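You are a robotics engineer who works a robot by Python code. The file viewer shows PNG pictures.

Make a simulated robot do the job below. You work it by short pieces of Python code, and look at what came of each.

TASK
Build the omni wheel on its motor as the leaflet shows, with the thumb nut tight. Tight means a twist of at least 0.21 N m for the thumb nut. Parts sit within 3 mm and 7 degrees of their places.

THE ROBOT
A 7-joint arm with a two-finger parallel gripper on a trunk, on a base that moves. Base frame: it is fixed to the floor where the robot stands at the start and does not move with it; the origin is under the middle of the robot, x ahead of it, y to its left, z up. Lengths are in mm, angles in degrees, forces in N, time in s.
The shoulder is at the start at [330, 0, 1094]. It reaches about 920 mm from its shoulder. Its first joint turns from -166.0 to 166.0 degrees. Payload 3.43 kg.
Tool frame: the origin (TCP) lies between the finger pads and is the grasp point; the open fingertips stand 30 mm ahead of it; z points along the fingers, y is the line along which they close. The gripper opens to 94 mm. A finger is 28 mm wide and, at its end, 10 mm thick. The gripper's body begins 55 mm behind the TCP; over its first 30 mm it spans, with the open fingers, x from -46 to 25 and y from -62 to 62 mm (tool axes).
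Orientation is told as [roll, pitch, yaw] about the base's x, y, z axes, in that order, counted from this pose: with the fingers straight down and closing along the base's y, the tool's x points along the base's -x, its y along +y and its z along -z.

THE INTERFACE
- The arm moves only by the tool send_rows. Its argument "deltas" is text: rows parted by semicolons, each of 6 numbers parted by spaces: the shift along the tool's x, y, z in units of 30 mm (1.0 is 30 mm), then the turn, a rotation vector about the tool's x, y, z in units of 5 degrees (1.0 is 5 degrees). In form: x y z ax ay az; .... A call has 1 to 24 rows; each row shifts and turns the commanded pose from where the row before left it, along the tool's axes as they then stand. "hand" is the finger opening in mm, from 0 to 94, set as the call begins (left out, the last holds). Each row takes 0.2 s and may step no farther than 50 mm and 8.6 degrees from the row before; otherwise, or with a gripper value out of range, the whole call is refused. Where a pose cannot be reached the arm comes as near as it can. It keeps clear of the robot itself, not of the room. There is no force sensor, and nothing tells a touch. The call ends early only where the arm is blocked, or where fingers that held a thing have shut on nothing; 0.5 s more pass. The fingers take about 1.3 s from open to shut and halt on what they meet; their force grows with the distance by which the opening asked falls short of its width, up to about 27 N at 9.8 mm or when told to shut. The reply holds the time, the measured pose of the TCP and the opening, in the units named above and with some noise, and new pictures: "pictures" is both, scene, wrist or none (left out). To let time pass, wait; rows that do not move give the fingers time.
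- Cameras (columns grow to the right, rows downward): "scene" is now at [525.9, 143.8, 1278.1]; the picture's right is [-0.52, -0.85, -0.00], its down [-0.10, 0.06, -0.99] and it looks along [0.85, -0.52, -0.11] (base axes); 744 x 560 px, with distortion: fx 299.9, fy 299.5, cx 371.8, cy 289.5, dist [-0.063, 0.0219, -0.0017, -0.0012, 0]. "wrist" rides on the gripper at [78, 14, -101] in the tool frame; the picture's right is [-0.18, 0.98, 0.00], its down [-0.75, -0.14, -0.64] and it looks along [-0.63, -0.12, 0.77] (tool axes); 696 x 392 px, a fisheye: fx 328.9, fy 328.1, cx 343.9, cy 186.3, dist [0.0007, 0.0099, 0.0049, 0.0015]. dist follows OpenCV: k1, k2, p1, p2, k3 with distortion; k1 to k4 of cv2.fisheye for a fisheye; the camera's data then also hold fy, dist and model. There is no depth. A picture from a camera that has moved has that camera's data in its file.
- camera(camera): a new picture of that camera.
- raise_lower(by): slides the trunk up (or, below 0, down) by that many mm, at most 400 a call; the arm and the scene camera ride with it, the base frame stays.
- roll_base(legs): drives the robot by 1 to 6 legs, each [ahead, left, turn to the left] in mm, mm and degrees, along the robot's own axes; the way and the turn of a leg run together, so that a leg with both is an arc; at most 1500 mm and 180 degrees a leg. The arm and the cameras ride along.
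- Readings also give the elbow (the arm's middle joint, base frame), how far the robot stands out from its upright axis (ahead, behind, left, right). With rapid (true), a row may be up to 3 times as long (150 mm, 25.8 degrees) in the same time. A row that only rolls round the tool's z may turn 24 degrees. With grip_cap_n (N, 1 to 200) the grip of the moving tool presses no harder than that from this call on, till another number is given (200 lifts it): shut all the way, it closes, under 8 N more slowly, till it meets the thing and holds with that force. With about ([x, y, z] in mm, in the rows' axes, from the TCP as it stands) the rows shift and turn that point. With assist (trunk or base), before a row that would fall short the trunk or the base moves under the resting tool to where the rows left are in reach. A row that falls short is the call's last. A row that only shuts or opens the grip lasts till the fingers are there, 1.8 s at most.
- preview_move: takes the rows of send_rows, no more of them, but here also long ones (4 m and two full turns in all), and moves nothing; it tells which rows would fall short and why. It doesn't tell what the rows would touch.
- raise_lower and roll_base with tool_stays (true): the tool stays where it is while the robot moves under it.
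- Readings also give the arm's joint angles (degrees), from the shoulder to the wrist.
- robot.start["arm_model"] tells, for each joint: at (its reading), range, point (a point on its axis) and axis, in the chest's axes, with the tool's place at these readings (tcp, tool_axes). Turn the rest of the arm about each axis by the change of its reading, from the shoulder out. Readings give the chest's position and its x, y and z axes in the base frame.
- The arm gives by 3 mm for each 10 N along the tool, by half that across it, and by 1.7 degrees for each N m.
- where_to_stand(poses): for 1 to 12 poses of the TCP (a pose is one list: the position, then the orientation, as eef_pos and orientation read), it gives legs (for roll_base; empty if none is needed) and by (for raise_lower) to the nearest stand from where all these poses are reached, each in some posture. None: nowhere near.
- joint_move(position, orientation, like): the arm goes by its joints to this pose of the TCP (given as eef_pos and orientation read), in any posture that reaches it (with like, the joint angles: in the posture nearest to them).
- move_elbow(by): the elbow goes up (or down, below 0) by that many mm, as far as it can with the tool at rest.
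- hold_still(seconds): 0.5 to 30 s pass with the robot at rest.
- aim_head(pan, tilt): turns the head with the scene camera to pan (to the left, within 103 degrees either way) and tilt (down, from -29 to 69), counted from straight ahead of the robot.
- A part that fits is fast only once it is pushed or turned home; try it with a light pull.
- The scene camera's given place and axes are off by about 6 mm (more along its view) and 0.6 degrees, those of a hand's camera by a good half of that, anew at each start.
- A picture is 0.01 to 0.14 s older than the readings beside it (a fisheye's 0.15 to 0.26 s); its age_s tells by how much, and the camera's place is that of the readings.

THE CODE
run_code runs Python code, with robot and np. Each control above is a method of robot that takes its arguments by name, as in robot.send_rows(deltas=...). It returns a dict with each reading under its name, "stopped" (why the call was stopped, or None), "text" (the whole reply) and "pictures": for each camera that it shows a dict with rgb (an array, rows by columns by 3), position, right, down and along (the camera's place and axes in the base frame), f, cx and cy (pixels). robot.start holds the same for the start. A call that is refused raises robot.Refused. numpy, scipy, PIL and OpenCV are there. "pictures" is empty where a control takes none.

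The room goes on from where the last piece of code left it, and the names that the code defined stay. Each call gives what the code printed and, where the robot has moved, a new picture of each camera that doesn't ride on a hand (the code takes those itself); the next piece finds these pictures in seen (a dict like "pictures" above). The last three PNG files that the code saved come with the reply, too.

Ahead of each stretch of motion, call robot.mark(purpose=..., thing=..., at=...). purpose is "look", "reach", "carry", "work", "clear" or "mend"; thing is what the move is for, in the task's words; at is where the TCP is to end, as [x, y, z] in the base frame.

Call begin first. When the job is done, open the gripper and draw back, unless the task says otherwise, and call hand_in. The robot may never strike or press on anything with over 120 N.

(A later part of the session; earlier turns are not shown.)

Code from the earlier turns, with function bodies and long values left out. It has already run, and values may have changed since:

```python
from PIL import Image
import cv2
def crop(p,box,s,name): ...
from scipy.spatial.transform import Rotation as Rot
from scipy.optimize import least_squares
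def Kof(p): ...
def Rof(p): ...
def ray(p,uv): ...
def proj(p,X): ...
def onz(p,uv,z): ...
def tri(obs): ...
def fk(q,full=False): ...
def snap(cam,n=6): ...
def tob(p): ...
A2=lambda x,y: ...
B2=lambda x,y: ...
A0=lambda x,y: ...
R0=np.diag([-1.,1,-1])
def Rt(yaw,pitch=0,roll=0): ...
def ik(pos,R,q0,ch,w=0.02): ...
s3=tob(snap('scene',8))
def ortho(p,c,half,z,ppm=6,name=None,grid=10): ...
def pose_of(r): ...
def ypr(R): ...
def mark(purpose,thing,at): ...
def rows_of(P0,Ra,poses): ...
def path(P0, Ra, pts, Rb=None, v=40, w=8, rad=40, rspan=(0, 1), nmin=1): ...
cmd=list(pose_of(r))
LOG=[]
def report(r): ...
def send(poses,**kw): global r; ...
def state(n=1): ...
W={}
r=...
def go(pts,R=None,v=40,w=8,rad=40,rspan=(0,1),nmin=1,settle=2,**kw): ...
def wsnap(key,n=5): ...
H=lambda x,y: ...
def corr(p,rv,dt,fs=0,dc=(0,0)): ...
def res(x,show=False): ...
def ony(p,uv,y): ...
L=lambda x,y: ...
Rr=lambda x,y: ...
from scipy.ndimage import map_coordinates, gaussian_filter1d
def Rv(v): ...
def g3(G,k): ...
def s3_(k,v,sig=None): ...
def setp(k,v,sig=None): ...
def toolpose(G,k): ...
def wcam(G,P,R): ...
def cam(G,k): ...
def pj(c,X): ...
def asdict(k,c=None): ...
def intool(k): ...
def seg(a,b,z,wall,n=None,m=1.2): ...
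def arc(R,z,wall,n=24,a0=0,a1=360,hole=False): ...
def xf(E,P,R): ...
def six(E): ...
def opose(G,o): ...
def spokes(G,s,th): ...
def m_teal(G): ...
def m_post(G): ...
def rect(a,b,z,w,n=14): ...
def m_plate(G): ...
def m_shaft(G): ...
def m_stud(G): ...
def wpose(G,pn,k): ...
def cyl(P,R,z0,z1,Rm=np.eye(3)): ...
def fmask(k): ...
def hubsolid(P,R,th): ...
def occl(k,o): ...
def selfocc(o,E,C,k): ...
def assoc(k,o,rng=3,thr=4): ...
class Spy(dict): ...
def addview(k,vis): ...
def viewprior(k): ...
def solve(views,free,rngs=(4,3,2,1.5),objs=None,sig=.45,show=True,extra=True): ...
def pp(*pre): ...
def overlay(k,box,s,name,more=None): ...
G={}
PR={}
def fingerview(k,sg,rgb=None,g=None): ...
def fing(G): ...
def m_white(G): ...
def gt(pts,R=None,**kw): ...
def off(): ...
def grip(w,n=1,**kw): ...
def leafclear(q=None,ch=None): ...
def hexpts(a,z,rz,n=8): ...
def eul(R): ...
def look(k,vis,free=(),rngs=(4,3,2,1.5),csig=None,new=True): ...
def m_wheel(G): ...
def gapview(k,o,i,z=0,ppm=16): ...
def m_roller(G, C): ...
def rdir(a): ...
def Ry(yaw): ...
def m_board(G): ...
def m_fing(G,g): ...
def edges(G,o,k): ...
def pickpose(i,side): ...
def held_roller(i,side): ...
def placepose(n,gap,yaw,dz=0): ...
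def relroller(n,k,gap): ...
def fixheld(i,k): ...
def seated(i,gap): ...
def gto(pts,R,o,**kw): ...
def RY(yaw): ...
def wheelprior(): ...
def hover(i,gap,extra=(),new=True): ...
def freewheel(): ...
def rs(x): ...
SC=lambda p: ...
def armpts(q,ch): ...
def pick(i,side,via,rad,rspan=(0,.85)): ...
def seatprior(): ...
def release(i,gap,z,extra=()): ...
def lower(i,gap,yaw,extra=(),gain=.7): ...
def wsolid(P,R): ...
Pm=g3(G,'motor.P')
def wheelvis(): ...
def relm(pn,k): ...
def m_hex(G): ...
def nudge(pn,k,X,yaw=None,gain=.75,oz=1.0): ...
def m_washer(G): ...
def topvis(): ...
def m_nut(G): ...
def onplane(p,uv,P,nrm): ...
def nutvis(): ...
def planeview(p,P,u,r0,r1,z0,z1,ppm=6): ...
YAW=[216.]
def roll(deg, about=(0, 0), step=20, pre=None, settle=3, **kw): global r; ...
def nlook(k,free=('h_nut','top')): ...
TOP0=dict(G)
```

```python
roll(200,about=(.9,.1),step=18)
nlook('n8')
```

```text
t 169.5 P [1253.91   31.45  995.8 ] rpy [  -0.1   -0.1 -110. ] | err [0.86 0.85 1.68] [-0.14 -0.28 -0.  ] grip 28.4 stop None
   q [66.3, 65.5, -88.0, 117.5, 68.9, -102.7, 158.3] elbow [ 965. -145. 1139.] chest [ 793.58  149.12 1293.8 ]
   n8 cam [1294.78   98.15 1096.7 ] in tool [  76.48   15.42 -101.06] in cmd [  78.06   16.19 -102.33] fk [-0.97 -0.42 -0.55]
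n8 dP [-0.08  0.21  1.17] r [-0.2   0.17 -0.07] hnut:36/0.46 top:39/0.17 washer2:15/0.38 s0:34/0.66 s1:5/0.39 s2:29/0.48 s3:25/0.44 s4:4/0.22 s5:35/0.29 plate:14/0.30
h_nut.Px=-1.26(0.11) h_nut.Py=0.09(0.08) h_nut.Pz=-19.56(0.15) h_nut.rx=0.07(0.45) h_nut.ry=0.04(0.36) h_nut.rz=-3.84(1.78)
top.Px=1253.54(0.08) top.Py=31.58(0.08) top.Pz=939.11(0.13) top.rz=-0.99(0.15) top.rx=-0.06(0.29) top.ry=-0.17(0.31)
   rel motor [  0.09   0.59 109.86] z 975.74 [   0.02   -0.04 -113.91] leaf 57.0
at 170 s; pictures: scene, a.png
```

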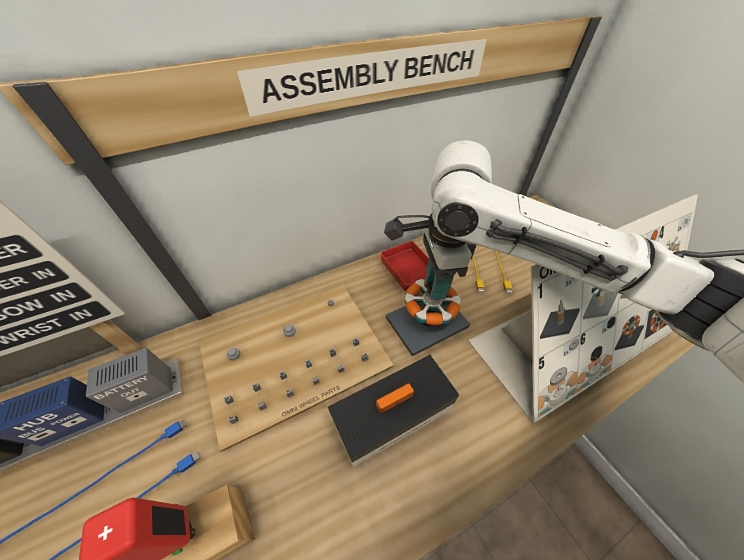

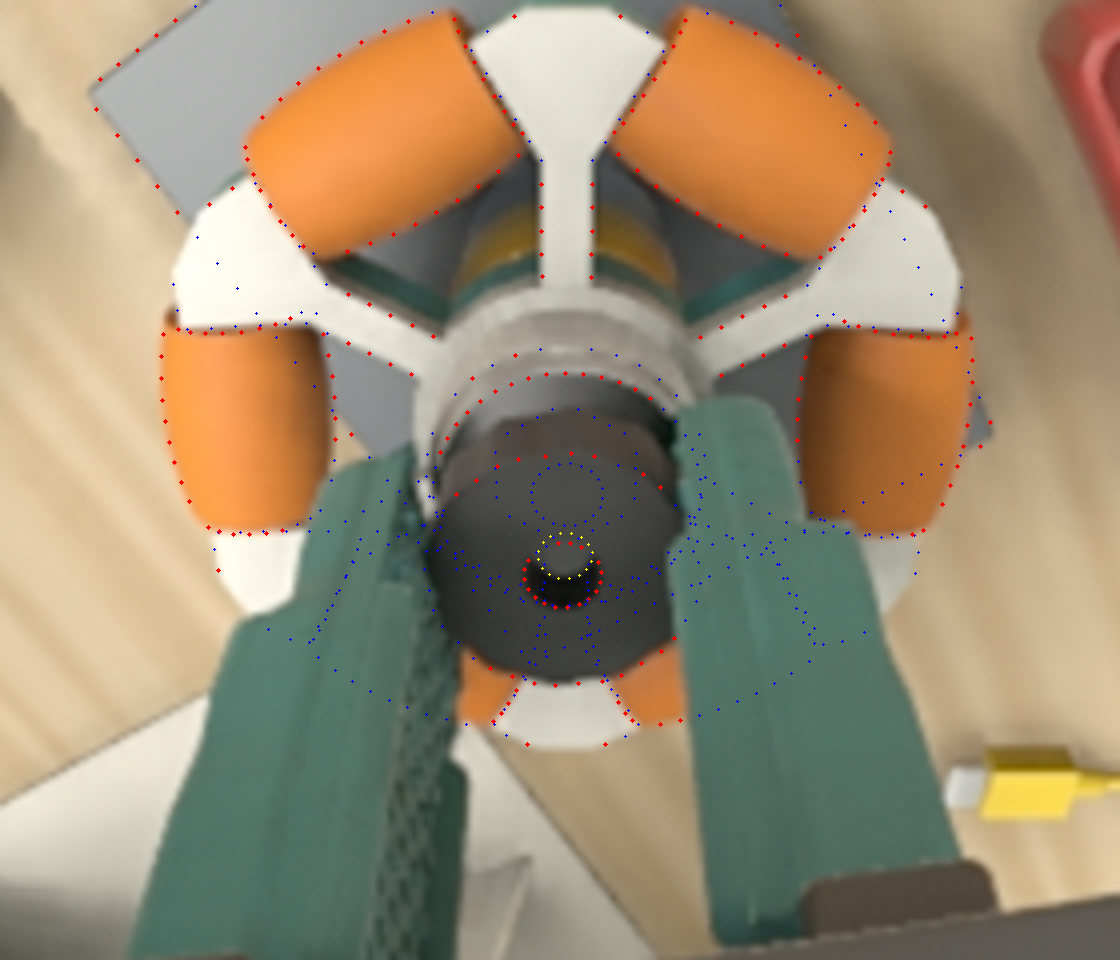

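```python
s7=snap('scene',4)
print('leaflet shift',cv2.phaseCorrelate(s7['rgbf'][335:425,525:650,1].copy(),s3['rgbf'][335:425,525:650,1].copy()),cv2.phaseCorrelate(s7['rgbf'][185:230,655:710,1].copy(),s3['rgbf'][185:230,655:710,1].copy()),'ref',cv2.phaseCorrelate(s7['rgbf'][370:470,320:470,1].copy(),s3['rgbf'][370:470,320:470,1].copy()))
def simroll(q,deg,ch):
    q=np.array(q,float); p0,Ra=fk(q); n=int(abs(deg)//3)+1
    for i in range(n):
        Rb=Ra@Rv([0,0,deg*(i+1)/n])
        for _ in range(2):
            f=lambda q:np.r_[fk(q)[0]-p0,np.degrees(Rot.from_matrix(fk(q)[1]@Rb.T).as_rotvec())]
            e=f(q); J=np.array([(f(q+1e-3*d)-e)/1e-3 for d in np.eye(7)]).T; q=q-np.linalg.pinv(J)@e
    return q,(fk(q,True)[2][3]+ch).round(),leafclear(q,ch)
ch=W['n8']['chest']
print(simroll(W['n6']['q'],126,ch)); print(simroll(W['n7']['q'],200,ch)); b_=simroll(W['n8']['q'],-330,ch); print(b_)
def elbowat(q,z,ch):
    p0,Ra=fk(q)
    return least_squares(lambda x:np.r_[fk(x)[0]-p0,5*np.degrees(Rot.from_matrix(fk(x)[1]@Ra.T).as_rotvec()),(fk(x,True)[2][3][2]+ch[2]-z)*.1],q).x
for z in (1300,1320,1340,1360): q_=elbowat(b_[0],z,ch); print(z,q_.round(),simroll(q_,300,ch))
```

```text
leaflet shift ((0.7189005582511214, -0.2890416522278727), 0.9282998830159506) ((0.47297874745965984, 0.17425848581526893), 1.0060435182076912) ref ((0.12787205225792775, -0.14246859688635993), 0.9274741161346436)
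(array([  65.92,   84.06, -100.8 ,  118.33,   79.55,  -83.14,  -36.52]), array([ 977., -172., 1249.]), np.float64(102.0))
(array([  66.16,   66.27,  -88.39,  117.64,   69.28, -102.15,  158.48]), array([ 965., -147., 1146.]), np.float64(59.0))
(array([  64.36,   90.32, -105.98,  118.16,   82.72,  -75.8 , -165.46]), array([ 987., -170., 1286.]), np.float64(111.0))
1300 [  64.   93. -108.  118.   84.  -73. -165.] (array([ 66.61,  75.21, -95.09, 117.85,  74.69, -92.49, 131.46]), array([ 970., -164., 1196.]), np.float64(80.0))
1320 [  63.   96. -110.  118.   86.  -69. -165.] (array([  65.75,   83.66, -101.1 ,  118.05,   79.25,  -83.28,  133.44]), array([ 978., -171., 1246.]), np.float64(98.0))
1340 [  61.   99. -113.  118.   88.  -65. -165.] (array([  63.79,   92.34, -107.51,  118.18,   83.78,  -73.49,  134.81]), array([ 990., -168., 1298.]), np.float64(114.0))
1360 [  60.  103. -116.  118.   90.  -61. -164.] (array([  60.33,  101.48, -115.03,  118.24,   88.8 ,  -62.65,  135.51]), array([1005., -153., 1352.]), np.float64(127.0))
at 170 s; pictures: none, as the robot has not moved
```

```python
def roll(deg,step=20,to=None,settle=3,**kw):
    global r
    n=1; rows=[]; rest=deg
    if to is not None: rows.append((cmd[1].T@(np.array(to)-cmd[0]),np.sign(deg)*4.)); rest=deg-np.sign(deg)*4
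    while True:
        wt=np.minimum(1,np.minimum(np.arange(n)+1,n-np.arange(n)-.3)/2.2); st=rest*wt/wt.sum()
        if np.abs(st).max()<=step: break
        n+=1
    rows+=[(np.zeros(3),s_) for s_ in st]+[(np.zeros(3),0)]*settle
    r=robot.send_rows(deltas='; '.join('%.5f %.5f %.5f 0 0 %.5f'%(*(d/30),s_/5) for d,s_ in rows),**kw)
    if to is not None: cmd[0]=np.array(to,float)
    cmd[1]=cmd[1]@Rv([0,0,deg]); YAW[0]-=deg
    LOG.append((r,cmd[0].copy(),cmd[1].copy())); report(r); print('   yaw',YAW[0],'leaf',leafclear())
    if r['stopped']: print(r['text']); raise RuntimeError('stopped')
mark('work','thumb nut',(Pm[0],Pm[1],995))
grip(39)
r=robot.move_elbow(by=170); report(r); print(leafclear(), simroll(r['joint angles'],-330,ch))
```

```text
t 170.3 P [1254.09   31.33  995.5 ] rpy [  -0.1   -0.1 -110. ] | err [1.04 0.73 1.38] [-0.14 -0.28 -0.  ] grip 39.1 stop None
   q [66.3, 65.5, -88.0, 117.4, 68.8, -102.7, 158.3] elbow [ 966. -144. 1140.] chest [ 793.63  149.03 1293.8 ]
t 171.9 P [1254.01   30.83  994.8 ] rpy [  -0.1   -0.  -110. ] | err [0.96 0.23 0.68] [-0.14 -0.18 -0.  ] grip 39.1 stop None
   q [63.2, 93.6, -109.2, 118.0, 84.1, -71.4, 165.1] elbow [ 993. -167. 1309.] chest [ 793.99  149.   1298.  ]
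117.0 (array([  60.41,  100.67, -115.08,  118.06,   87.99,  -62.97, -164.32]), array([1004., -154., 1347.]), np.float64(123.0))
at 172 s; pictures: scene
```

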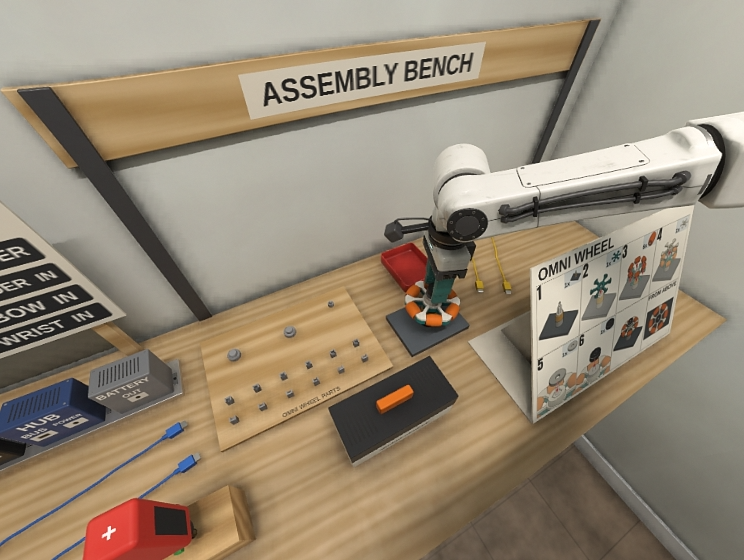

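```python
roll(-330,step=23.5,to=(1253.4,31.3,994.6),settle=2)
grip(0)
def nlook(k,free=('h_nut','top'),znut=None):
    for a in 'xyz': PR['top.P'+a]=(TOP0['top.P'+a],.15)
    PR['h_nut.rz']=(G['h_nut.rz'],8)
    if znut: setp('h_nut.Px',-.4,.3); setp('h_nut.Pz',-19.6,1)
    look(k,nutvis()+['board','post1'],list(free),csig=4); relm('h_nut',k)
    if znut: PR['h_nut.Pz']=(znut-G[k+'.Pz'],.15); del PR['h_nut.Px']
    W[k]['rgb']=(255*(W[k]['rgbf']/255.)**.7).astype(np.uint8)
    overlay(k,(200,0,480,240),4,'a.png',edges(G,'stud',k)[:,:3])
nlook('n9',znut=975.7)
if not 27<r['gripper_width']<31.5: raise RuntimeError
roll(330,step=22,to=cmd[0]-[0,0,1.4])
nlook('n10')
```

```text
t 175.7 P [1253.89   31.9   995.7 ] rpy [   0.    -0.1 -139.5] | err [0.49 0.6  1.1 ] [ 0.05 -0.27  0.5 ] grip 39.1 stop None
   q [60.4, 100.9, -114.6, 118.1, 88.4, -63.4, -164.8] elbow [1004. -153. 1349.] chest [ 794.66  149.01 1294.  ]
   yaw 220.0 leaf 127.0
t 176.7 P [1254.02   32.08  995.4 ] rpy [  -0.1   -0.1 -139.6] | err [0.62 0.78 0.8 ] [-0.05 -0.27  0.4 ] grip 28.5 stop None
   q [60.3, 100.9, -114.6, 118.1, 88.4, -63.4, -164.7] elbow [1005. -151. 1350.] chest [ 794.61  149.1  1294.  ]
   n9 cam [1322.61   71.16 1095.1 ] in tool [ 77.38  14.52 -99.86] in cmd [  78.94   13.87 -100.27] fk [ 1.    0.11 -0.32]
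n9 dP [0.18 0.59 0.15] r [-0.3   0.26  0.34] hnut:36/0.46 top:38/0.26 washer2:15/0.31 s0:35/0.50 s1:9/0.70 s2:11/1.38 s3:36/0.39 s4:13/0.49 s5:26/0.48 plate:22/0.30 board:19/0.10
h_nut.Px=-0.11(0.23) h_nut.Py=0.11(0.09) h_nut.Pz=-18.89(0.37) h_nut.rx=0.01(0.45) h_nut.ry=0.41(0.40) h_nut.rz=-3.18(1.59)
top.Px=1253.63(0.09) top.Py=31.51(0.08) top.Pz=939.07(0.13) top.rz=-0.97(0.16) top.rx=-0.04(0.31) top.ry=0.09(0.31)
   rel motor [  0.31   0.46 109.98] z 975.86 [   0.01    0.19 -142.84] leaf 128.0
t 181.0 P [1254.06   32.44  993.1 ] rpy [  -0.1    0.1 -109.7] | err [ 0.66  1.14 -0.1 ] [-0.14 -0.08  0.3 ] grip 28.5 stop None
   q [63.3, 93.4, -108.6, 118.1, 84.3, -71.8, 164.7] elbow [ 993. -167. 1305.] chest [ 794.65  149.24 1294.1 ]
   yaw -110.0 leaf 115.0
   n10 cam [1293.23   99.14 1094.7 ] in tool [  76.18   14.22 -101.49] in cmd [  77.68   14.3  -101.25] fk [0.47 0.09 0.81]
n10 dP [-0.09  0.45  0.3 ] r [-0.    0.13  0.24] hnut:38/0.48 top:37/0.26 washer2:13/0.53 s0:36/0.66 s1:5/0.36 s2:29/0.62 s3:25/0.62 s4:3/0.20 s5:36/0.29 plate:14/0.42
h_nut.Px=-0.01(0.11) h_nut.Py=0.03(0.08) h_nut.Pz=-19.07(0.15) h_nut.rx=0.01(0.44) h_nut.ry=0.17(0.35) h_nut.rz=-3.15(1.62)
top.Px=1253.59(0.08) top.Py=31.58(0.08) top.Pz=939.11(0.13) top.rz=-1.08(0.15) top.rx=0.20(0.29) top.ry=-0.08(0.31)
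   rel motor [ -0.04   0.44 108.56] z 974.43 [  -0.09    0.29 -112.91] leaf 115.0
at 181 s; pictures: scene, a.png
```

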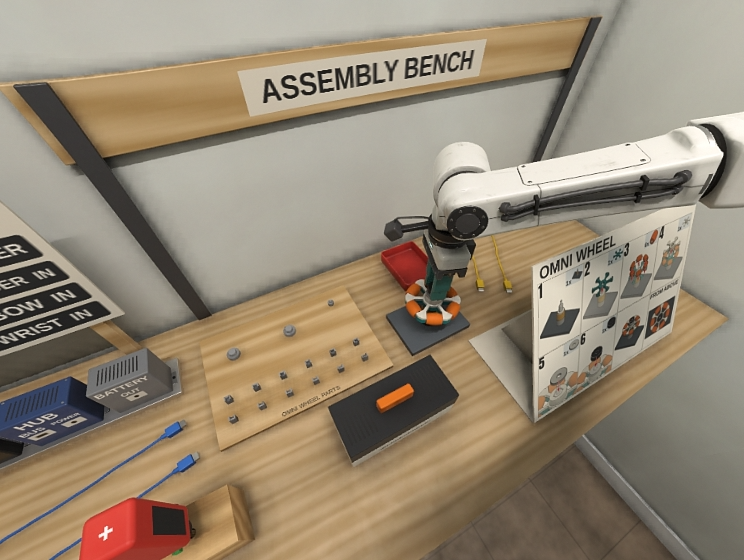

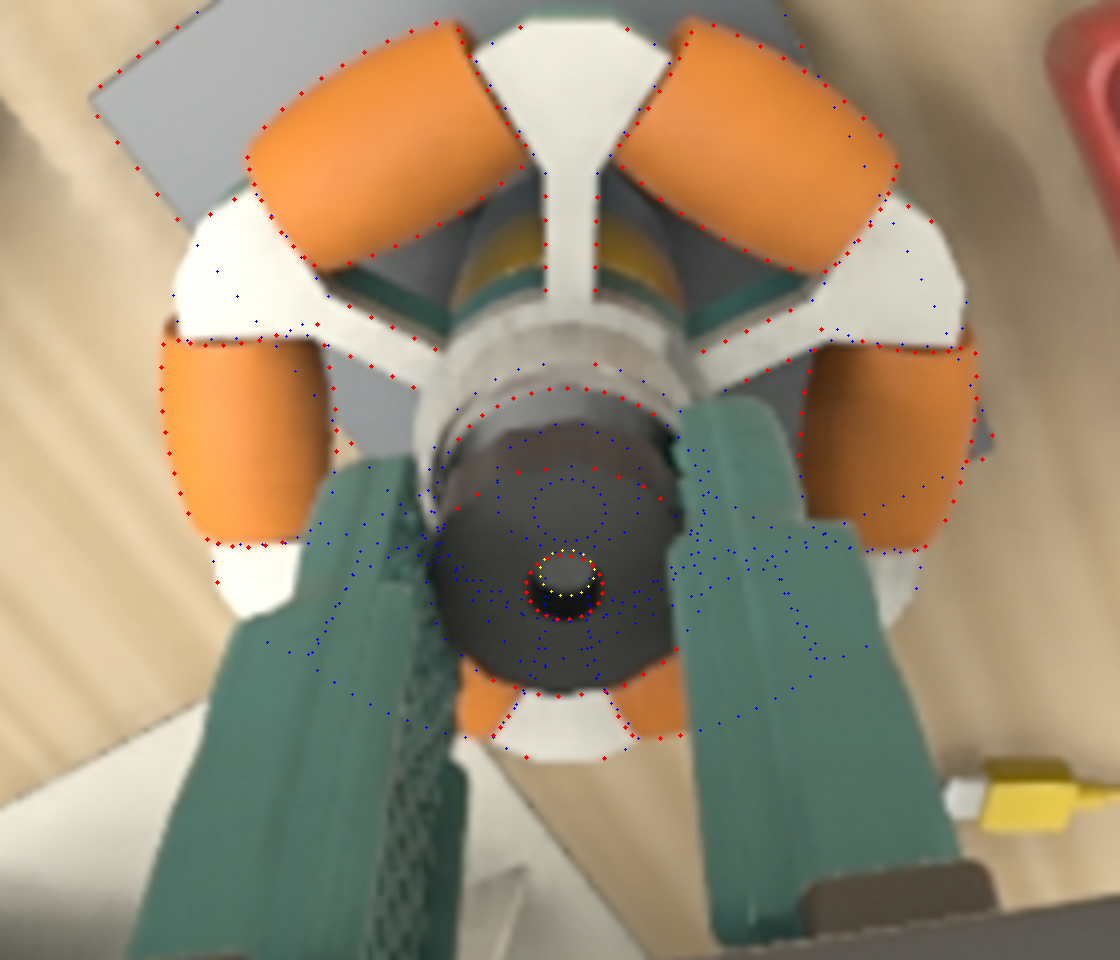

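```python
grip(39)
roll(-330,step=23.5,to=(1253.4,31.1,993.4),settle=1)
grip(0)
nlook('n11',znut=974.45)
if not 27<r['gripper_width']<31.5: raise RuntimeError
roll(330,step=22,to=cmd[0]-[0,0,1.3])
nlook('n12')
def nutprofile(k,pn='h_nut'):
    P,R=wpose(G,pn,k); R=toolpose(G,k)[1]@R0; an=np.arange(-180,180,1.); rr=np.arange(12,18,.05); A,Rr_=np.meshgrid(np.radians(an),rr)
    uv=pj(cam(G,k),np.c_[(Rr_*np.cos(A)).ravel(),(Rr_*np.sin(A)).ravel(),np.zeros(A.size)]@R.T+P).reshape(*A.shape,2).astype(np.float32)
    im=cv2.remap(W[k]['rgbf'],uv[...,0],uv[...,1],cv2.INTER_CUBIC).clip(0,255)
    im=cv2.resize((255*(im/255)**.6).astype(np.uint8),None,fx=4,fy=1.2)
    for a in range(0,360,30): im[::4,a*4]=(255,0,0)
    return im
Image.fromarray(np.vstack([nutprofile('n1','nut')]+[nutprofile(k) for k in ('n2','n6','n8','n9','n10','n11','n12')])).save('b.png')
```

```text
t 182.0 P [1254.87   30.49  992.9 ] rpy [  -0.1    0.1 -109.7] | err [ 1.47 -0.81 -0.3 ] [-0.14 -0.08  0.3 ] grip 39.4 stop None
   q [63.4, 93.4, -108.7, 118.1, 84.2, -71.8, 164.6] elbow [ 993. -166. 1304.] chest [ 794.71  148.92 1294.1 ]
t 186.1 P [1254.95   30.77  994.6 ] rpy [  -0.1    0.1 -139.7] | err [ 1.55 -0.33  1.2 ] [-0.05 -0.07  0.3 ] grip 39.4 stop None
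   q [60.7, 100.5, -114.3, 118.1, 88.2, -63.6, -164.8] elbow [1003. -156. 1349.] chest [ 794.57  148.97 1293.8 ]
   yaw 220.0 leaf 126.0
t 187.0 P [1254.5    30.98  993.3 ] rpy [  -0.2    0.1 -139.7] | err [ 1.1  -0.12 -0.1 ] [-0.15 -0.07  0.3 ] grip 28.2 stop None
   q [60.5, 100.4, -114.4, 118.0, 88.2, -63.6, -164.7] elbow [1005. -155. 1346.] chest [ 794.61  149.1  1293.8 ]
   n11 cam [1322.99   70.23 1096.1 ] in tool [  77.8    14.01 -102.71] in cmd [  78.77   14.67 -102.48] fk [0.48 1.26 0.15]
n11 dP [0.25 0.8  0.3 ] r [-0.11  0.19  0.21] hnut:39/0.45 top:36/0.21 washer2:14/0.33 s0:35/0.64 s1:6/0.64 s2:10/1.43 s3:36/0.51 s4:13/0.44 s5:26/0.48 plate:22/0.34 board:20/0.12
h_nut.Px=-0.08(0.23) h_nut.Py=0.17(0.08) h_nut.Pz=-18.76(0.37) h_nut.rx=-0.04(0.45) h_nut.ry=0.43(0.40) h_nut.rz=-3.32(1.66)
top.Px=1253.55(0.09) top.Py=31.56(0.08) top.Pz=939.07(0.13) top.rz=-1.17(0.15) top.rx=-0.04(0.36) top.ry=0.10(0.35)
   rel motor [  0.42   0.47 109.06] z 974.93 [  -0.15    0.38 -143.11] leaf 126.0
t 191.3 P [1253.55   31.27  991.8 ] rpy [  -0.2    0.2 -109.8] | err [ 0.15  0.17 -0.3 ] [-0.24  0.02  0.2 ] grip 28.2 stop None
   q [63.3, 93.5, -108.5, 118.1, 84.5, -72.0, 164.8] elbow [ 991. -167. 1302.] chest [ 793.82  150.38 1291.1 ]
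   yaw -110.0 leaf 113.0
   n12 cam [1295.08  100.35 1093.4 ] in tool [  79.42   15.32 -101.38] in cmd [  79.64   15.56 -101.05] fk [-0.15  1.97  0.07]
n12 dP [0.01 0.68 0.26] r [0.05 0.21 0.15] hnut:38/0.39 top:39/0.23 washer2:13/0.59 s0:36/0.79 s1:6/0.51 s2:30/0.46 s3:25/0.59 s4:4/0.40 s5:36/0.26 plate:14/0.30
h_nut.Px=0.22(0.11) h_nut.Py=-0.02(0.08) h_nut.Pz=-19.25(0.15) h_nut.rx=0.09(0.45) h_nut.ry=0.07(0.36) h_nut.rz=0.04(1.64)
top.Px=1253.61(0.08) top.Py=31.54(0.08) top.Pz=939.09(0.13) top.rz=-1.03(0.14) top.rx=0.03(0.26) top.ry=-0.15(0.29)
   rel motor [ -0.09   0.29 107.23] z 973.11 [  -0.08    0.22 -109.81] leaf 113.0
at 191 s; pictures: scene, a.png, b.png
```

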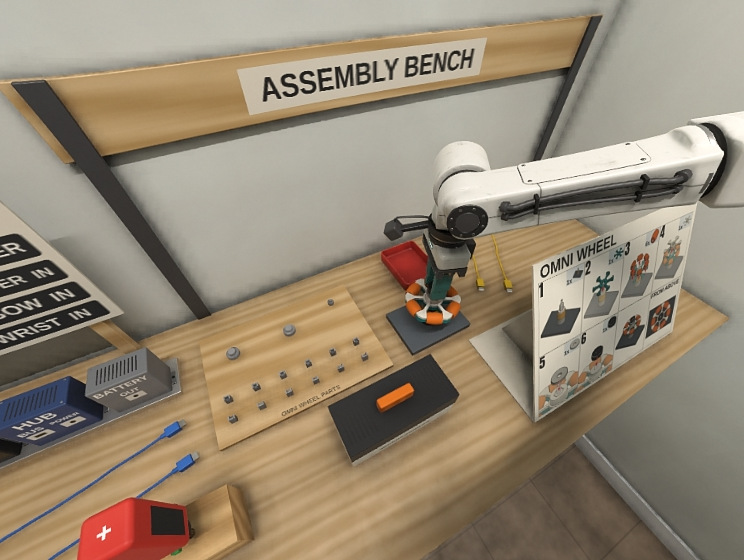

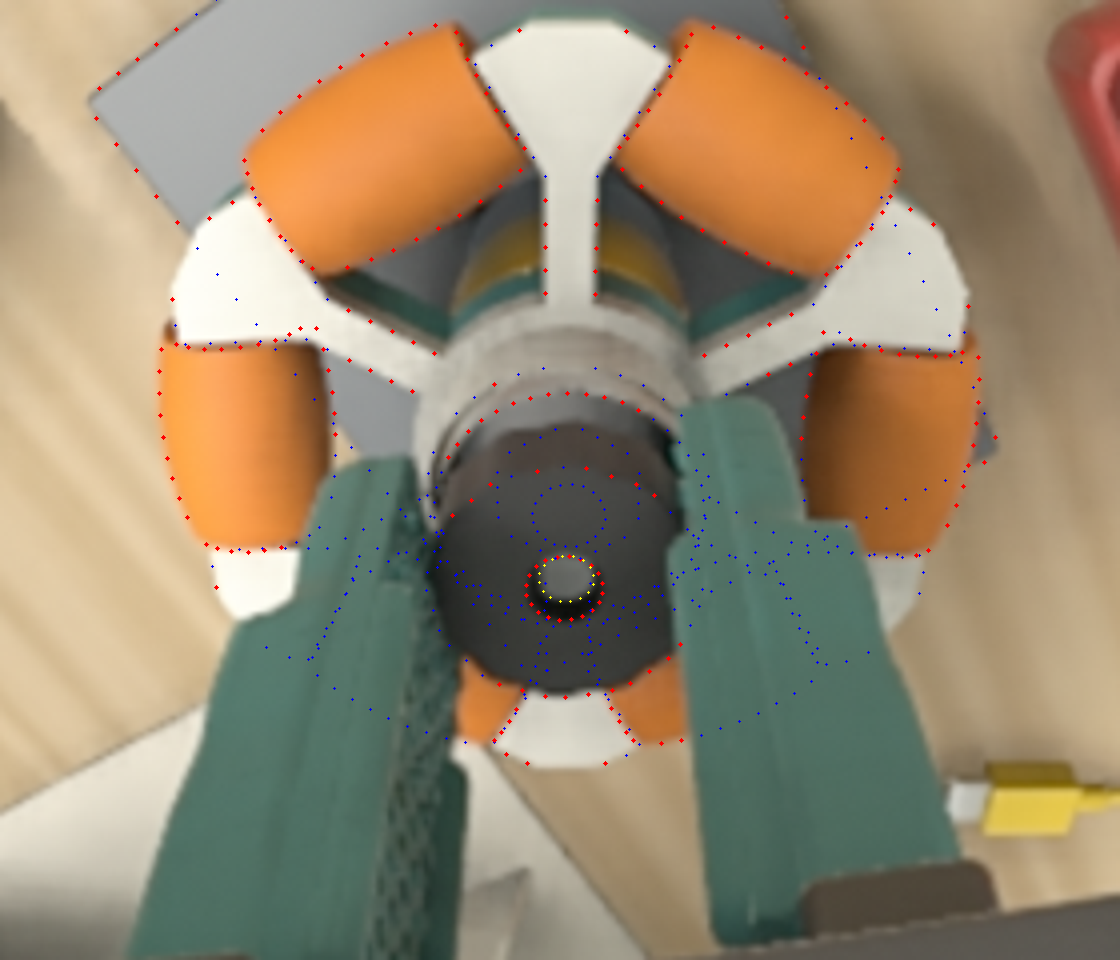

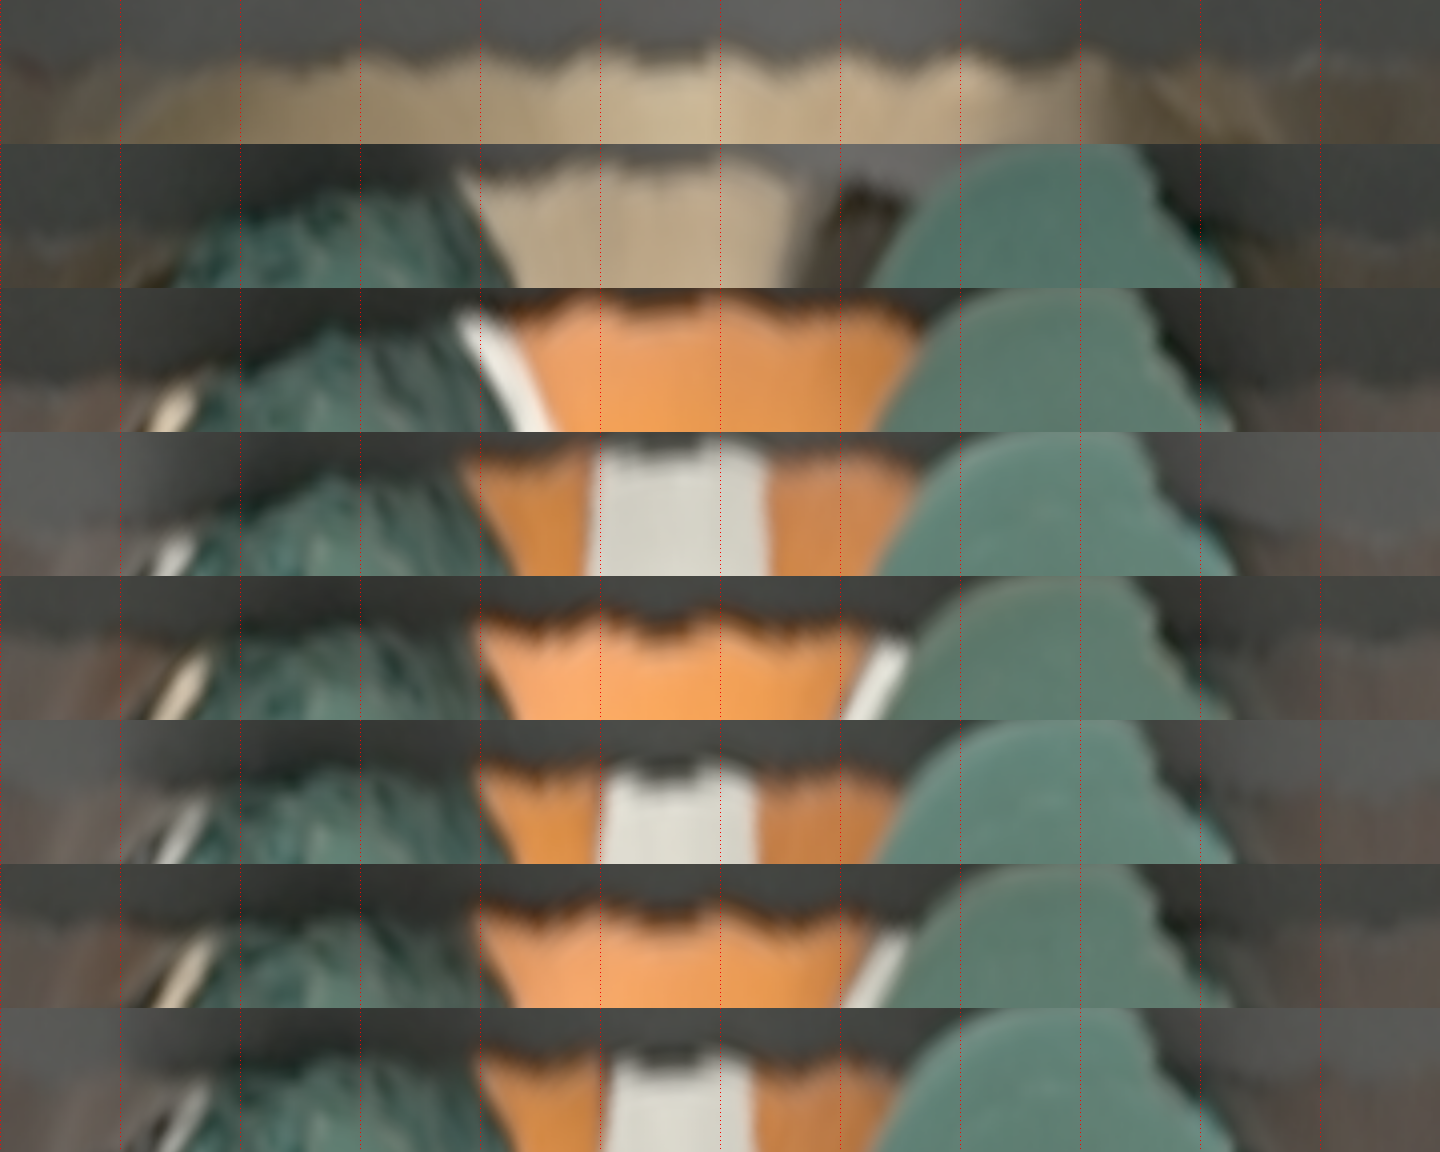

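```python
grip(39)
roll(-330,step=23.5,to=(1253.35,31.0,992.3),settle=1)
grip(0)
nlook('n13',znut=973.1)
if not 27<r['gripper_width']<31.5: raise RuntimeError
roll(130,step=16,to=cmd[0]-[0,0,.8])
nlook('n14')
Image.fromarray(np.vstack([nutprofile(k) for k in ('n12','n13','n14')])).save('b.png')
```

```text
t 192.2 P [1254.08   31.55  991.9 ] rpy [  -0.2    0.2 -109.8] | err [ 0.68  0.45 -0.2 ] [-0.24  0.02  0.2 ] grip 39.2 stop None
   q [63.3, 93.5, -108.4, 118.0, 84.5, -72.0, 164.7] elbow [ 991. -167. 1302.] chest [ 793.78  150.24 1291.1 ]
t 196.2 P [1252.81   30.53  992.3 ] rpy [  -0.1    0.1 -139.7] | err [-0.54 -0.47  0.  ] [-0.05 -0.07  0.3 ] grip 39.2 stop None
   q [60.7, 100.3, -114.4, 118.3, 87.7, -63.6, -164.5] elbow [1005. -155. 1347.] chest [ 794.11  149.62 1293.3 ]
   yaw 220.0 leaf 124.0
t 197.2 P [1253.35   30.59  992.8 ] rpy [  -0.1    0.1 -139.7] | err [-0.   -0.41  0.5 ] [-0.05 -0.07  0.3 ] grip 28.3 stop None
   q [60.7, 100.4, -114.4, 118.3, 87.8, -63.6, -164.5] elbow [1005. -155. 1347.] chest [ 794.07  149.49 1293.3 ]
   n13 cam [1323.46   71.04 1094.9 ] in tool [  79.82   14.32 -101.99] in cmd [  79.76   14.3  -102.37] fk [0.34 1.56 0.37]
n13 dP [-0.3   0.45  0.84] r [-0.19  0.06  0.19] hnut:40/0.48 top:35/0.23 washer2:15/0.43 s0:35/0.43 s1:6/0.55 s2:10/0.99 s3:36/0.41 s4:14/0.50 s5:25/0.42 plate:22/0.48 board:19/0.10
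h_nut.Px=-0.47(0.23) h_nut.Py=0.07(0.09) h_nut.Pz=-20.05(0.38) h_nut.rx=0.03(0.45) h_nut.ry=0.02(0.40) h_nut.rz=-0.23(1.78)
top.Px=1253.49(0.09) top.Py=31.57(0.08) top.Pz=939.09(0.13) top.rz=-1.16(0.15) top.rx=-0.08(0.35) top.ry=0.19(0.37)
   rel motor [  0.1    0.33 107.21] z 973.09 [   0.08    0.02 -140.05] leaf 125.0
t 200.1 P [1253.35   30.59  992.3 ] rpy [ 0.1  0.1 90.3] | err [-0.   -0.41  0.8 ] [0.2  0.25 0.3 ] grip 28.3 stop None
   q [61.4, 98.6, -112.9, 118.2, 86.8, -65.9, -34.5] elbow [1001. -158. 1333.] chest [ 794.02  149.58 1293.1 ]
   yaw 90.0 leaf 122.0
   n14 cam [1240.03  -44.9  1094.5 ] in tool [  75.6    13.89 -102.04] in cmd [  75.63   13.14 -103.22] fk [0.53 1.15 0.44]
n14 dP [0.12 0.68 1.26] r [-0.23  0.11  0.27] hnut:39/0.36 top:34/0.30 washer2:14/0.53 s0:12/0.62 s1:30/0.43 s2:15/0.30 s3:35/0.38 s4:36/0.43 s5:7/1.49 plate:7/0.10 board:5/0.15
h_nut.Px=-0.35(0.11) h_nut.Py=0.08(0.07) h_nut.Pz=-20.05(0.15) h_nut.rx=0.06(0.45) h_nut.ry=0.18(0.37) h_nut.rz=0.02(1.66)
top.Px=1253.51(0.10) top.Py=31.33(0.09) top.Pz=939.07(0.13) top.rz=-0.91(0.19) top.rx=0.01(0.26) top.ry=0.12(0.32)
   rel motor [  0.01  -0.05 106.84] z 972.71 [ 0.07  0.26 90.29] leaf 122.0
at 200 s; pictures: scene, a.png, b.png
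```

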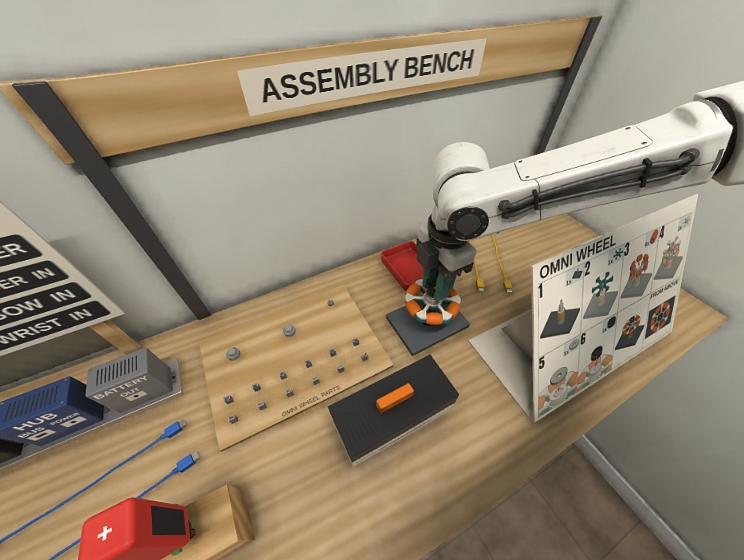

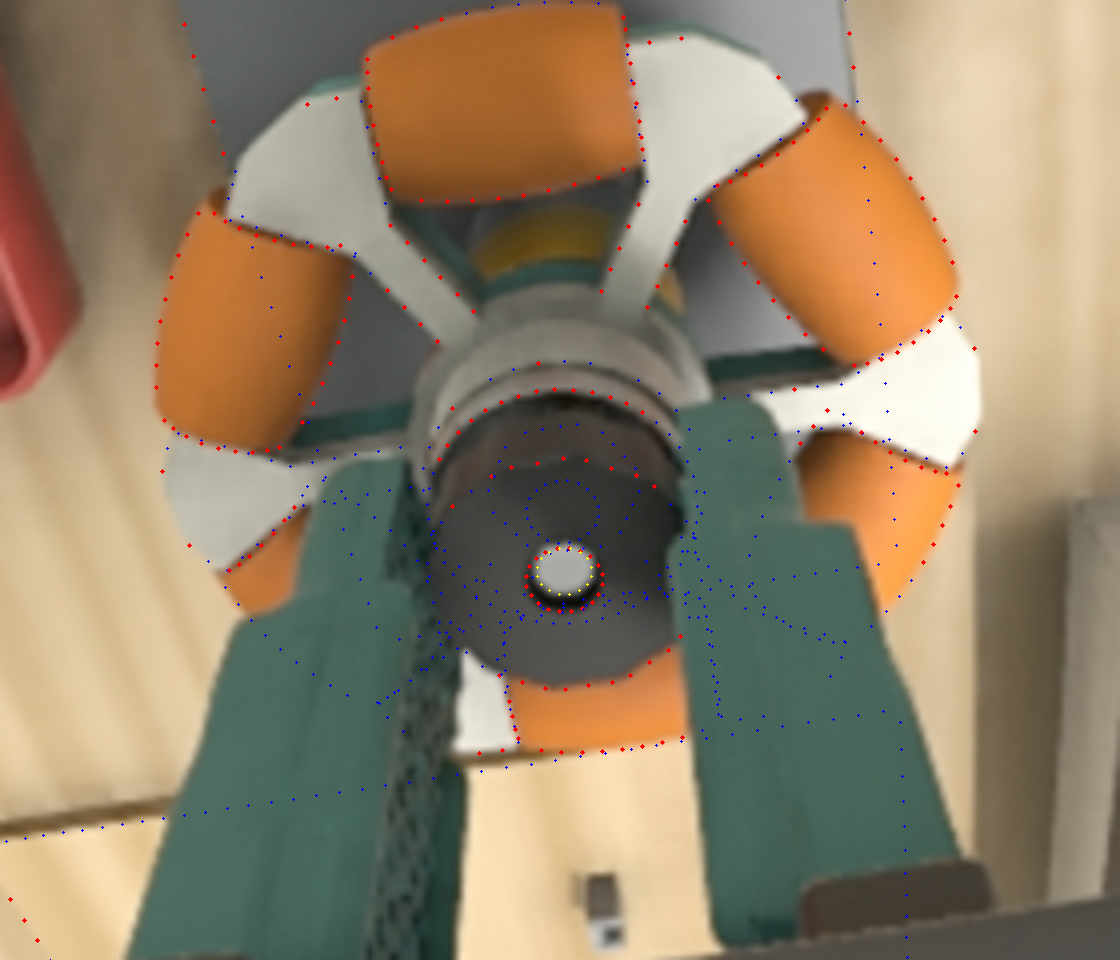

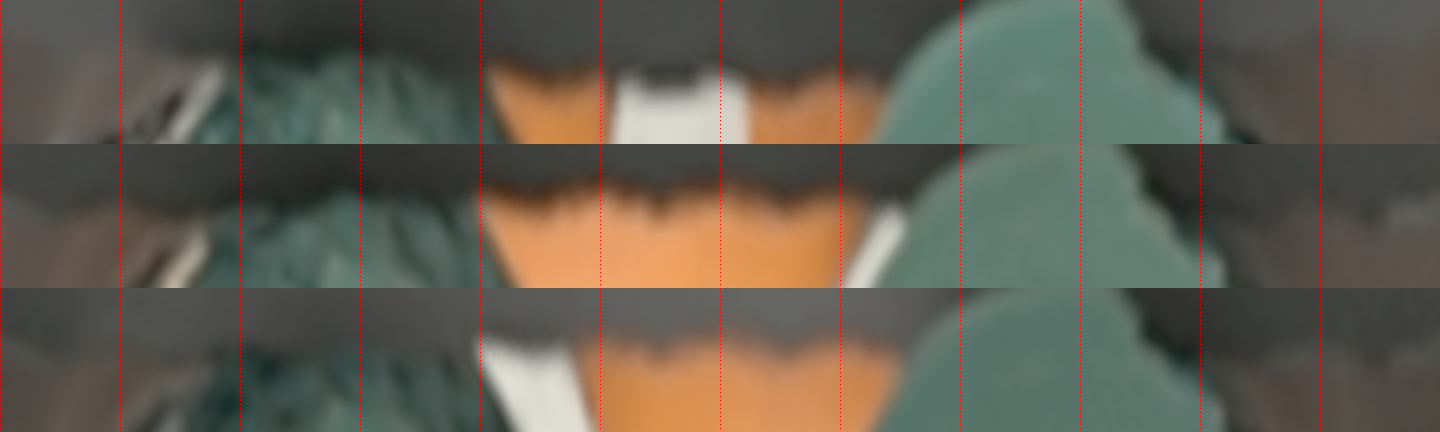

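```python
def lobephase(k,P=None):
    if P is None: P=wpose(G,'h_nut',k)[0]
    R=toolpose(G,k)[1]@R0; an=np.arange(-54,36,1.); rr=np.arange(12.5,16.5,.05); A,Rr_=np.meshgrid(np.radians(an),rr)
    uv=pj(cam(G,k),np.c_[(Rr_*np.cos(A)).ravel(),(Rr_*np.sin(A)).ravel(),np.zeros(A.size)]@R.T+P).reshape(*A.shape,2).astype(np.float32)
    im=cv2.remap(W[k]['rgbf'],uv[...,0],uv[...,1],cv2.INTER_CUBIC)[...,0]; g=gaussian_filter1d(im,3,axis=0,order=1).clip(0)**3; e=(g*rr[:,None]).sum(0)/g.sum(0)
    a=np.radians(an); c=np.linalg.lstsq(np.c_[np.cos(12*a),np.sin(12*a),a*0+1,a,a*a],e,rcond=None)[0]
    return round(np.degrees(np.arctan2(c[1],c[0]))/12%30,1),round(np.hypot(c[0],c[1]),2)
print(lobephase('n13'),lobephase('n14')); ph0=lobephase('n14')[0]
for j in range(15,19):
    roll(47,step=12); k='n%d'%j; nlook(k); ph=lobephase(k); print('   >>> lag',round(G[k+'.rz'],2),'phase',ph)
    if G[k+'.rz']>.7 or abs((ph[0]-ph0+15)%30-15)>3 or abs(G['top.rz']+1)>1: break
Image.fromarray(np.vstack([nutprofile('n%d'%i) for i in range(14,j+1)])).save('b.png')
```

```text
(np.float64(14.5), np.float64(0.28)) (np.float64(15.5), np.float64(0.25))
t 202.0 P [1253.29   30.9   991.5 ] rpy [ 0.   0.1 43.4] | err [-0.06 -0.1   0.  ] [-0.04  0.28  0.4 ] grip 28.3 stop None
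   q [61.9, 97.4, -111.9, 118.2, 86.3, -67.3, 12.1] elbow [ 999. -161. 1326.] chest [ 793.86  148.81 1293.  ]
   yaw 43.0 leaf 120.0
   n15 cam [1188.02  -11.62 1093.5 ] in tool [  76.82   13.95 -101.87] in cmd [  76.54   13.46 -102.23] fk [-0.12  0.26  0.94]
n15 dP [0.47 0.42 0.96] r [-0.16  0.17  0.37] hnut:40/0.37 top:40/0.27 washer2:15/1.20 s0:4/1.84 s1:34/0.40 s2:36/0.33 s3:11/0.81 s4:29/0.52 s5:13/0.56 plate:22/0.41 board:59/0.18
h_nut.Px=-0.53(0.11) h_nut.Py=0.11(0.07) h_nut.Pz=-20.02(0.15) h_nut.rx=-0.12(0.45) h_nut.ry=-0.13(0.35) h_nut.rz=-1.81(1.76)
top.Px=1253.50(0.09) top.Py=31.34(0.08) top.Pz=939.07(0.13) top.rz=-0.89(0.16) top.rx=-0.01(0.30) top.ry=0.04(0.30)
   rel motor [ -0.04  -0.23 106.56] z 972.44 [-0.08 -0.07 41.57] leaf 120.0
   >>> lag 0.37 phase (np.float64(14.0), np.float64(0.21))
t 203.9 P [1253.29   30.9   991.4 ] rpy [-0.1  0.1 -3.5] | err [-0.06 -0.1  -0.1 ] [-0.26  0.19  0.5 ] grip 28.3 stop None
   q [62.1, 96.6, -111.4, 118.1, 85.9, -68.1, 59.1] elbow [1000. -164. 1323.] chest [ 794.15  149.76 1294.2 ]
   yaw -4.0 leaf 120.0
   n16 cam [1177.74   50.3  1095.  ] in tool [  76.78   14.57 -103.49] in cmd [  76.61   14.27 -103.58] fk [0.19 1.48 1.26]
n16 dP [0.38 0.31 1.14] r [-0.16  0.2   0.37] hnut:36/0.38 top:41/0.23 washer2:13/1.61 s0:32/0.30 s1:17/0.51 s2:31/0.25 s3:8/0.24 s4:36/0.45 s5:2/0.41 plate:27/0.20 board:36/0.41 post1:27/0.13
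h_nut.Px=-0.48(0.12) h_nut.Py=0.05(0.08) h_nut.Pz=-20.03(0.15) h_nut.rx=0.10(0.46) h_nut.ry=-0.07(0.39) h_nut.rz=-1.51(2.09)
top.Px=1253.50(0.08) top.Py=31.44(0.09) top.Pz=939.17(0.13) top.rz=-1.03(0.15) top.rx=-0.09(0.30) top.ry=-0.01(0.23)
   rel motor [ -0.16   0.02 106.74] z 972.61 [ 0.08  0.03 -5.14] leaf 120.0
   >>> lag 0.37 phase (np.float64(13.4), np.float64(0.18))
t 205.8 P [1253.29   30.9   991.2 ] rpy [ -0.1   0.1 -50.6] | err [-0.06 -0.1  -0.3 ] [-0.27  0.05  0.4 ] grip 28.3 stop None
   q [62.7, 95.2, -110.2, 118.1, 85.1, -69.7, 106.0] elbow [ 996. -166. 1316.] chest [ 794.15  149.76 1294.2 ]
   yaw -51.0 leaf 118.0
   n17 cam [1216.52  100.71 1092.7 ] in tool [  77.46   15.71 -101.39] in cmd [  77.45   15.55 -101.08] fk [0.44 1.17 1.9 ]
n17 dP [0.23 0.12 0.64] r [-0.07  0.19  0.27] hnut:40/0.44 top:38/0.22 washer2:13/0.98 s0:36/0.49 s1:4/1.22 s2:36/0.28 s3:6/0.27 s4:28/0.49 s5:26/0.56 plate:11/0.61 board:9/0.46
h_nut.Px=-0.46(0.11) h_nut.Py=0.09(0.08) h_nut.Pz=-20.04(0.15) h_nut.rx=-0.09(0.45) h_nut.ry=0.10(0.37) h_nut.rz=-0.67(1.84)
top.Px=1253.48(0.08) top.Py=31.60(0.08) top.Pz=939.13(0.13) top.rz=-1.11(0.15) top.rx=0.13(0.26) top.ry=0.36(0.31)
   rel motor [ -0.05   0.2  106.24] z 972.11 [ -0.12   0.22 -51.4 ] leaf 118.0
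   >>> lag 0.27 phase (np.float64(12.2), np.float64(0.27))
at 206 s; pictures: scene, a.png, b.png
```

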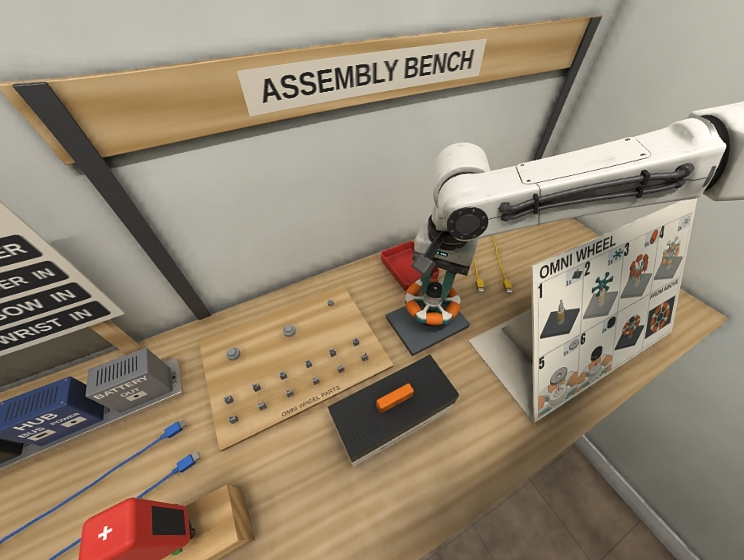

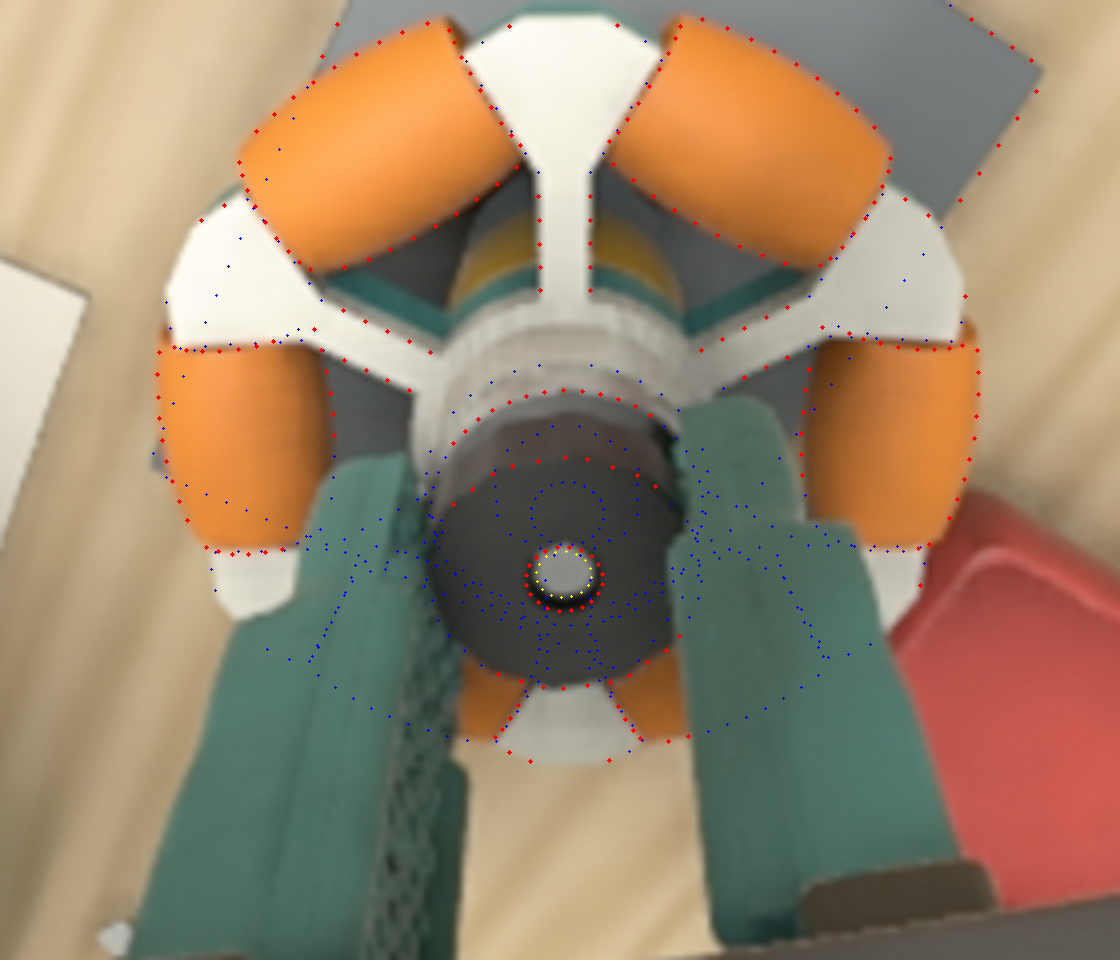

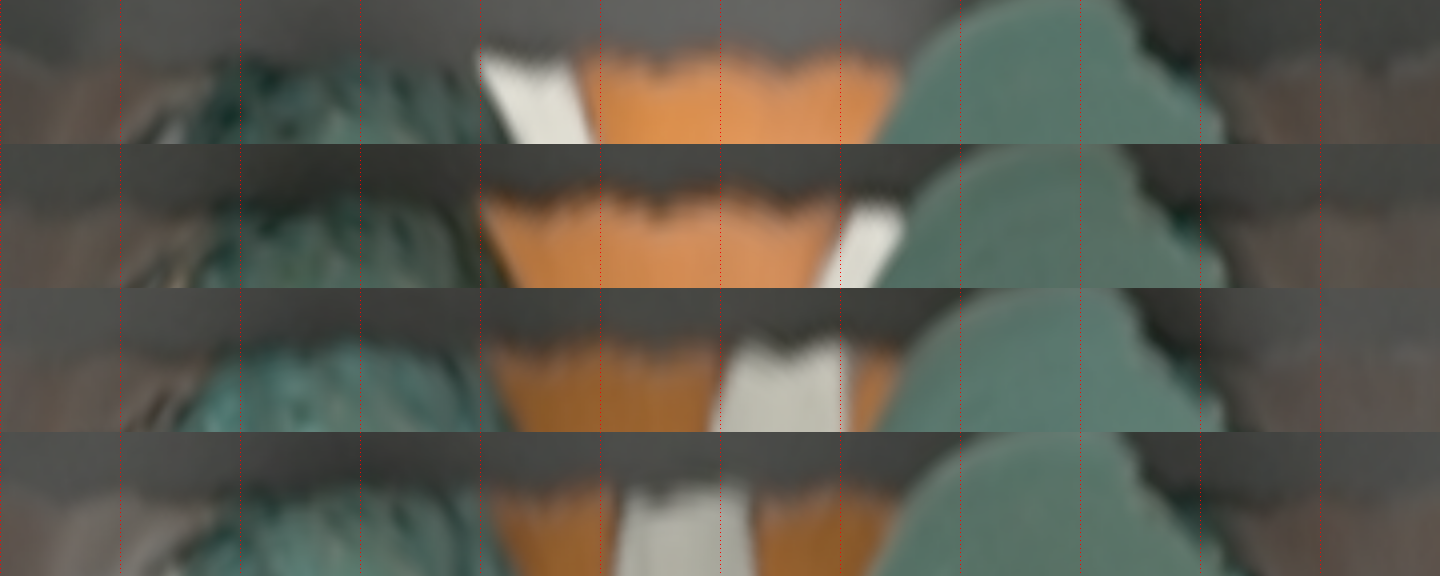

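```python
roll(52,step=12); k='n18'; nlook(k); print('   >>> lag',round(G[k+'.rz'],2),'phase',lobephase(k))
Image.fromarray(np.vstack([nutprofile('n%d'%i) for i in range(15,19)])).save('b.png')
```

```text
t 207.7 P [1253.29   30.9   991.  ] rpy [   0.1    0.1 -102.6] | err [-0.06 -0.1  -0.5 ] [ 0.04 -0.07  0.4 ] grip 28.3 stop None
   q [63.3, 93.3, -108.9, 118.1, 83.9, -71.7, 157.7] elbow [ 991. -168. 1305.] chest [ 794.98  148.84 1295.5 ]
   yaw -103.0 leaf 115.0
   n18 cam [1284.71  103.67 1092.6 ] in tool [  78.04   14.96 -101.44] in cmd [  78.16   14.32 -100.85] fk [1.28 0.48 2.33]
n18 dP [-0.31  0.03  0.35] r [-0.05 -0.    0.38] hnut:39/0.42 top:33/0.16 washer2:13/0.33 s0:33/0.95 s1:8/0.37 s2:33/0.62 s3:20/0.69 s4:1/1.01 s5:36/0.22 plate:7/0.18
h_nut.Px=-0.32(0.11) h_nut.Py=0.01(0.07) h_nut.Pz=-20.07(0.15) h_nut.rx=0.06(0.45) h_nut.ry=0.43(0.36) h_nut.rz=-0.44(1.69)
top.Px=1253.50(0.08) top.Py=31.58(0.08) top.Pz=939.13(0.13) top.rz=-0.96(0.15) top.rx=0.05(0.30) top.ry=-0.43(0.33)
   rel motor [ -0.21   0.01 105.9 ] z 971.77 [   0.13    0.55 -103.06] leaf 115.0
   >>> lag 0.38 phase (np.float64(14.4), np.float64(0.29))
at 208 s; pictures: scene, a.png, b.png
```

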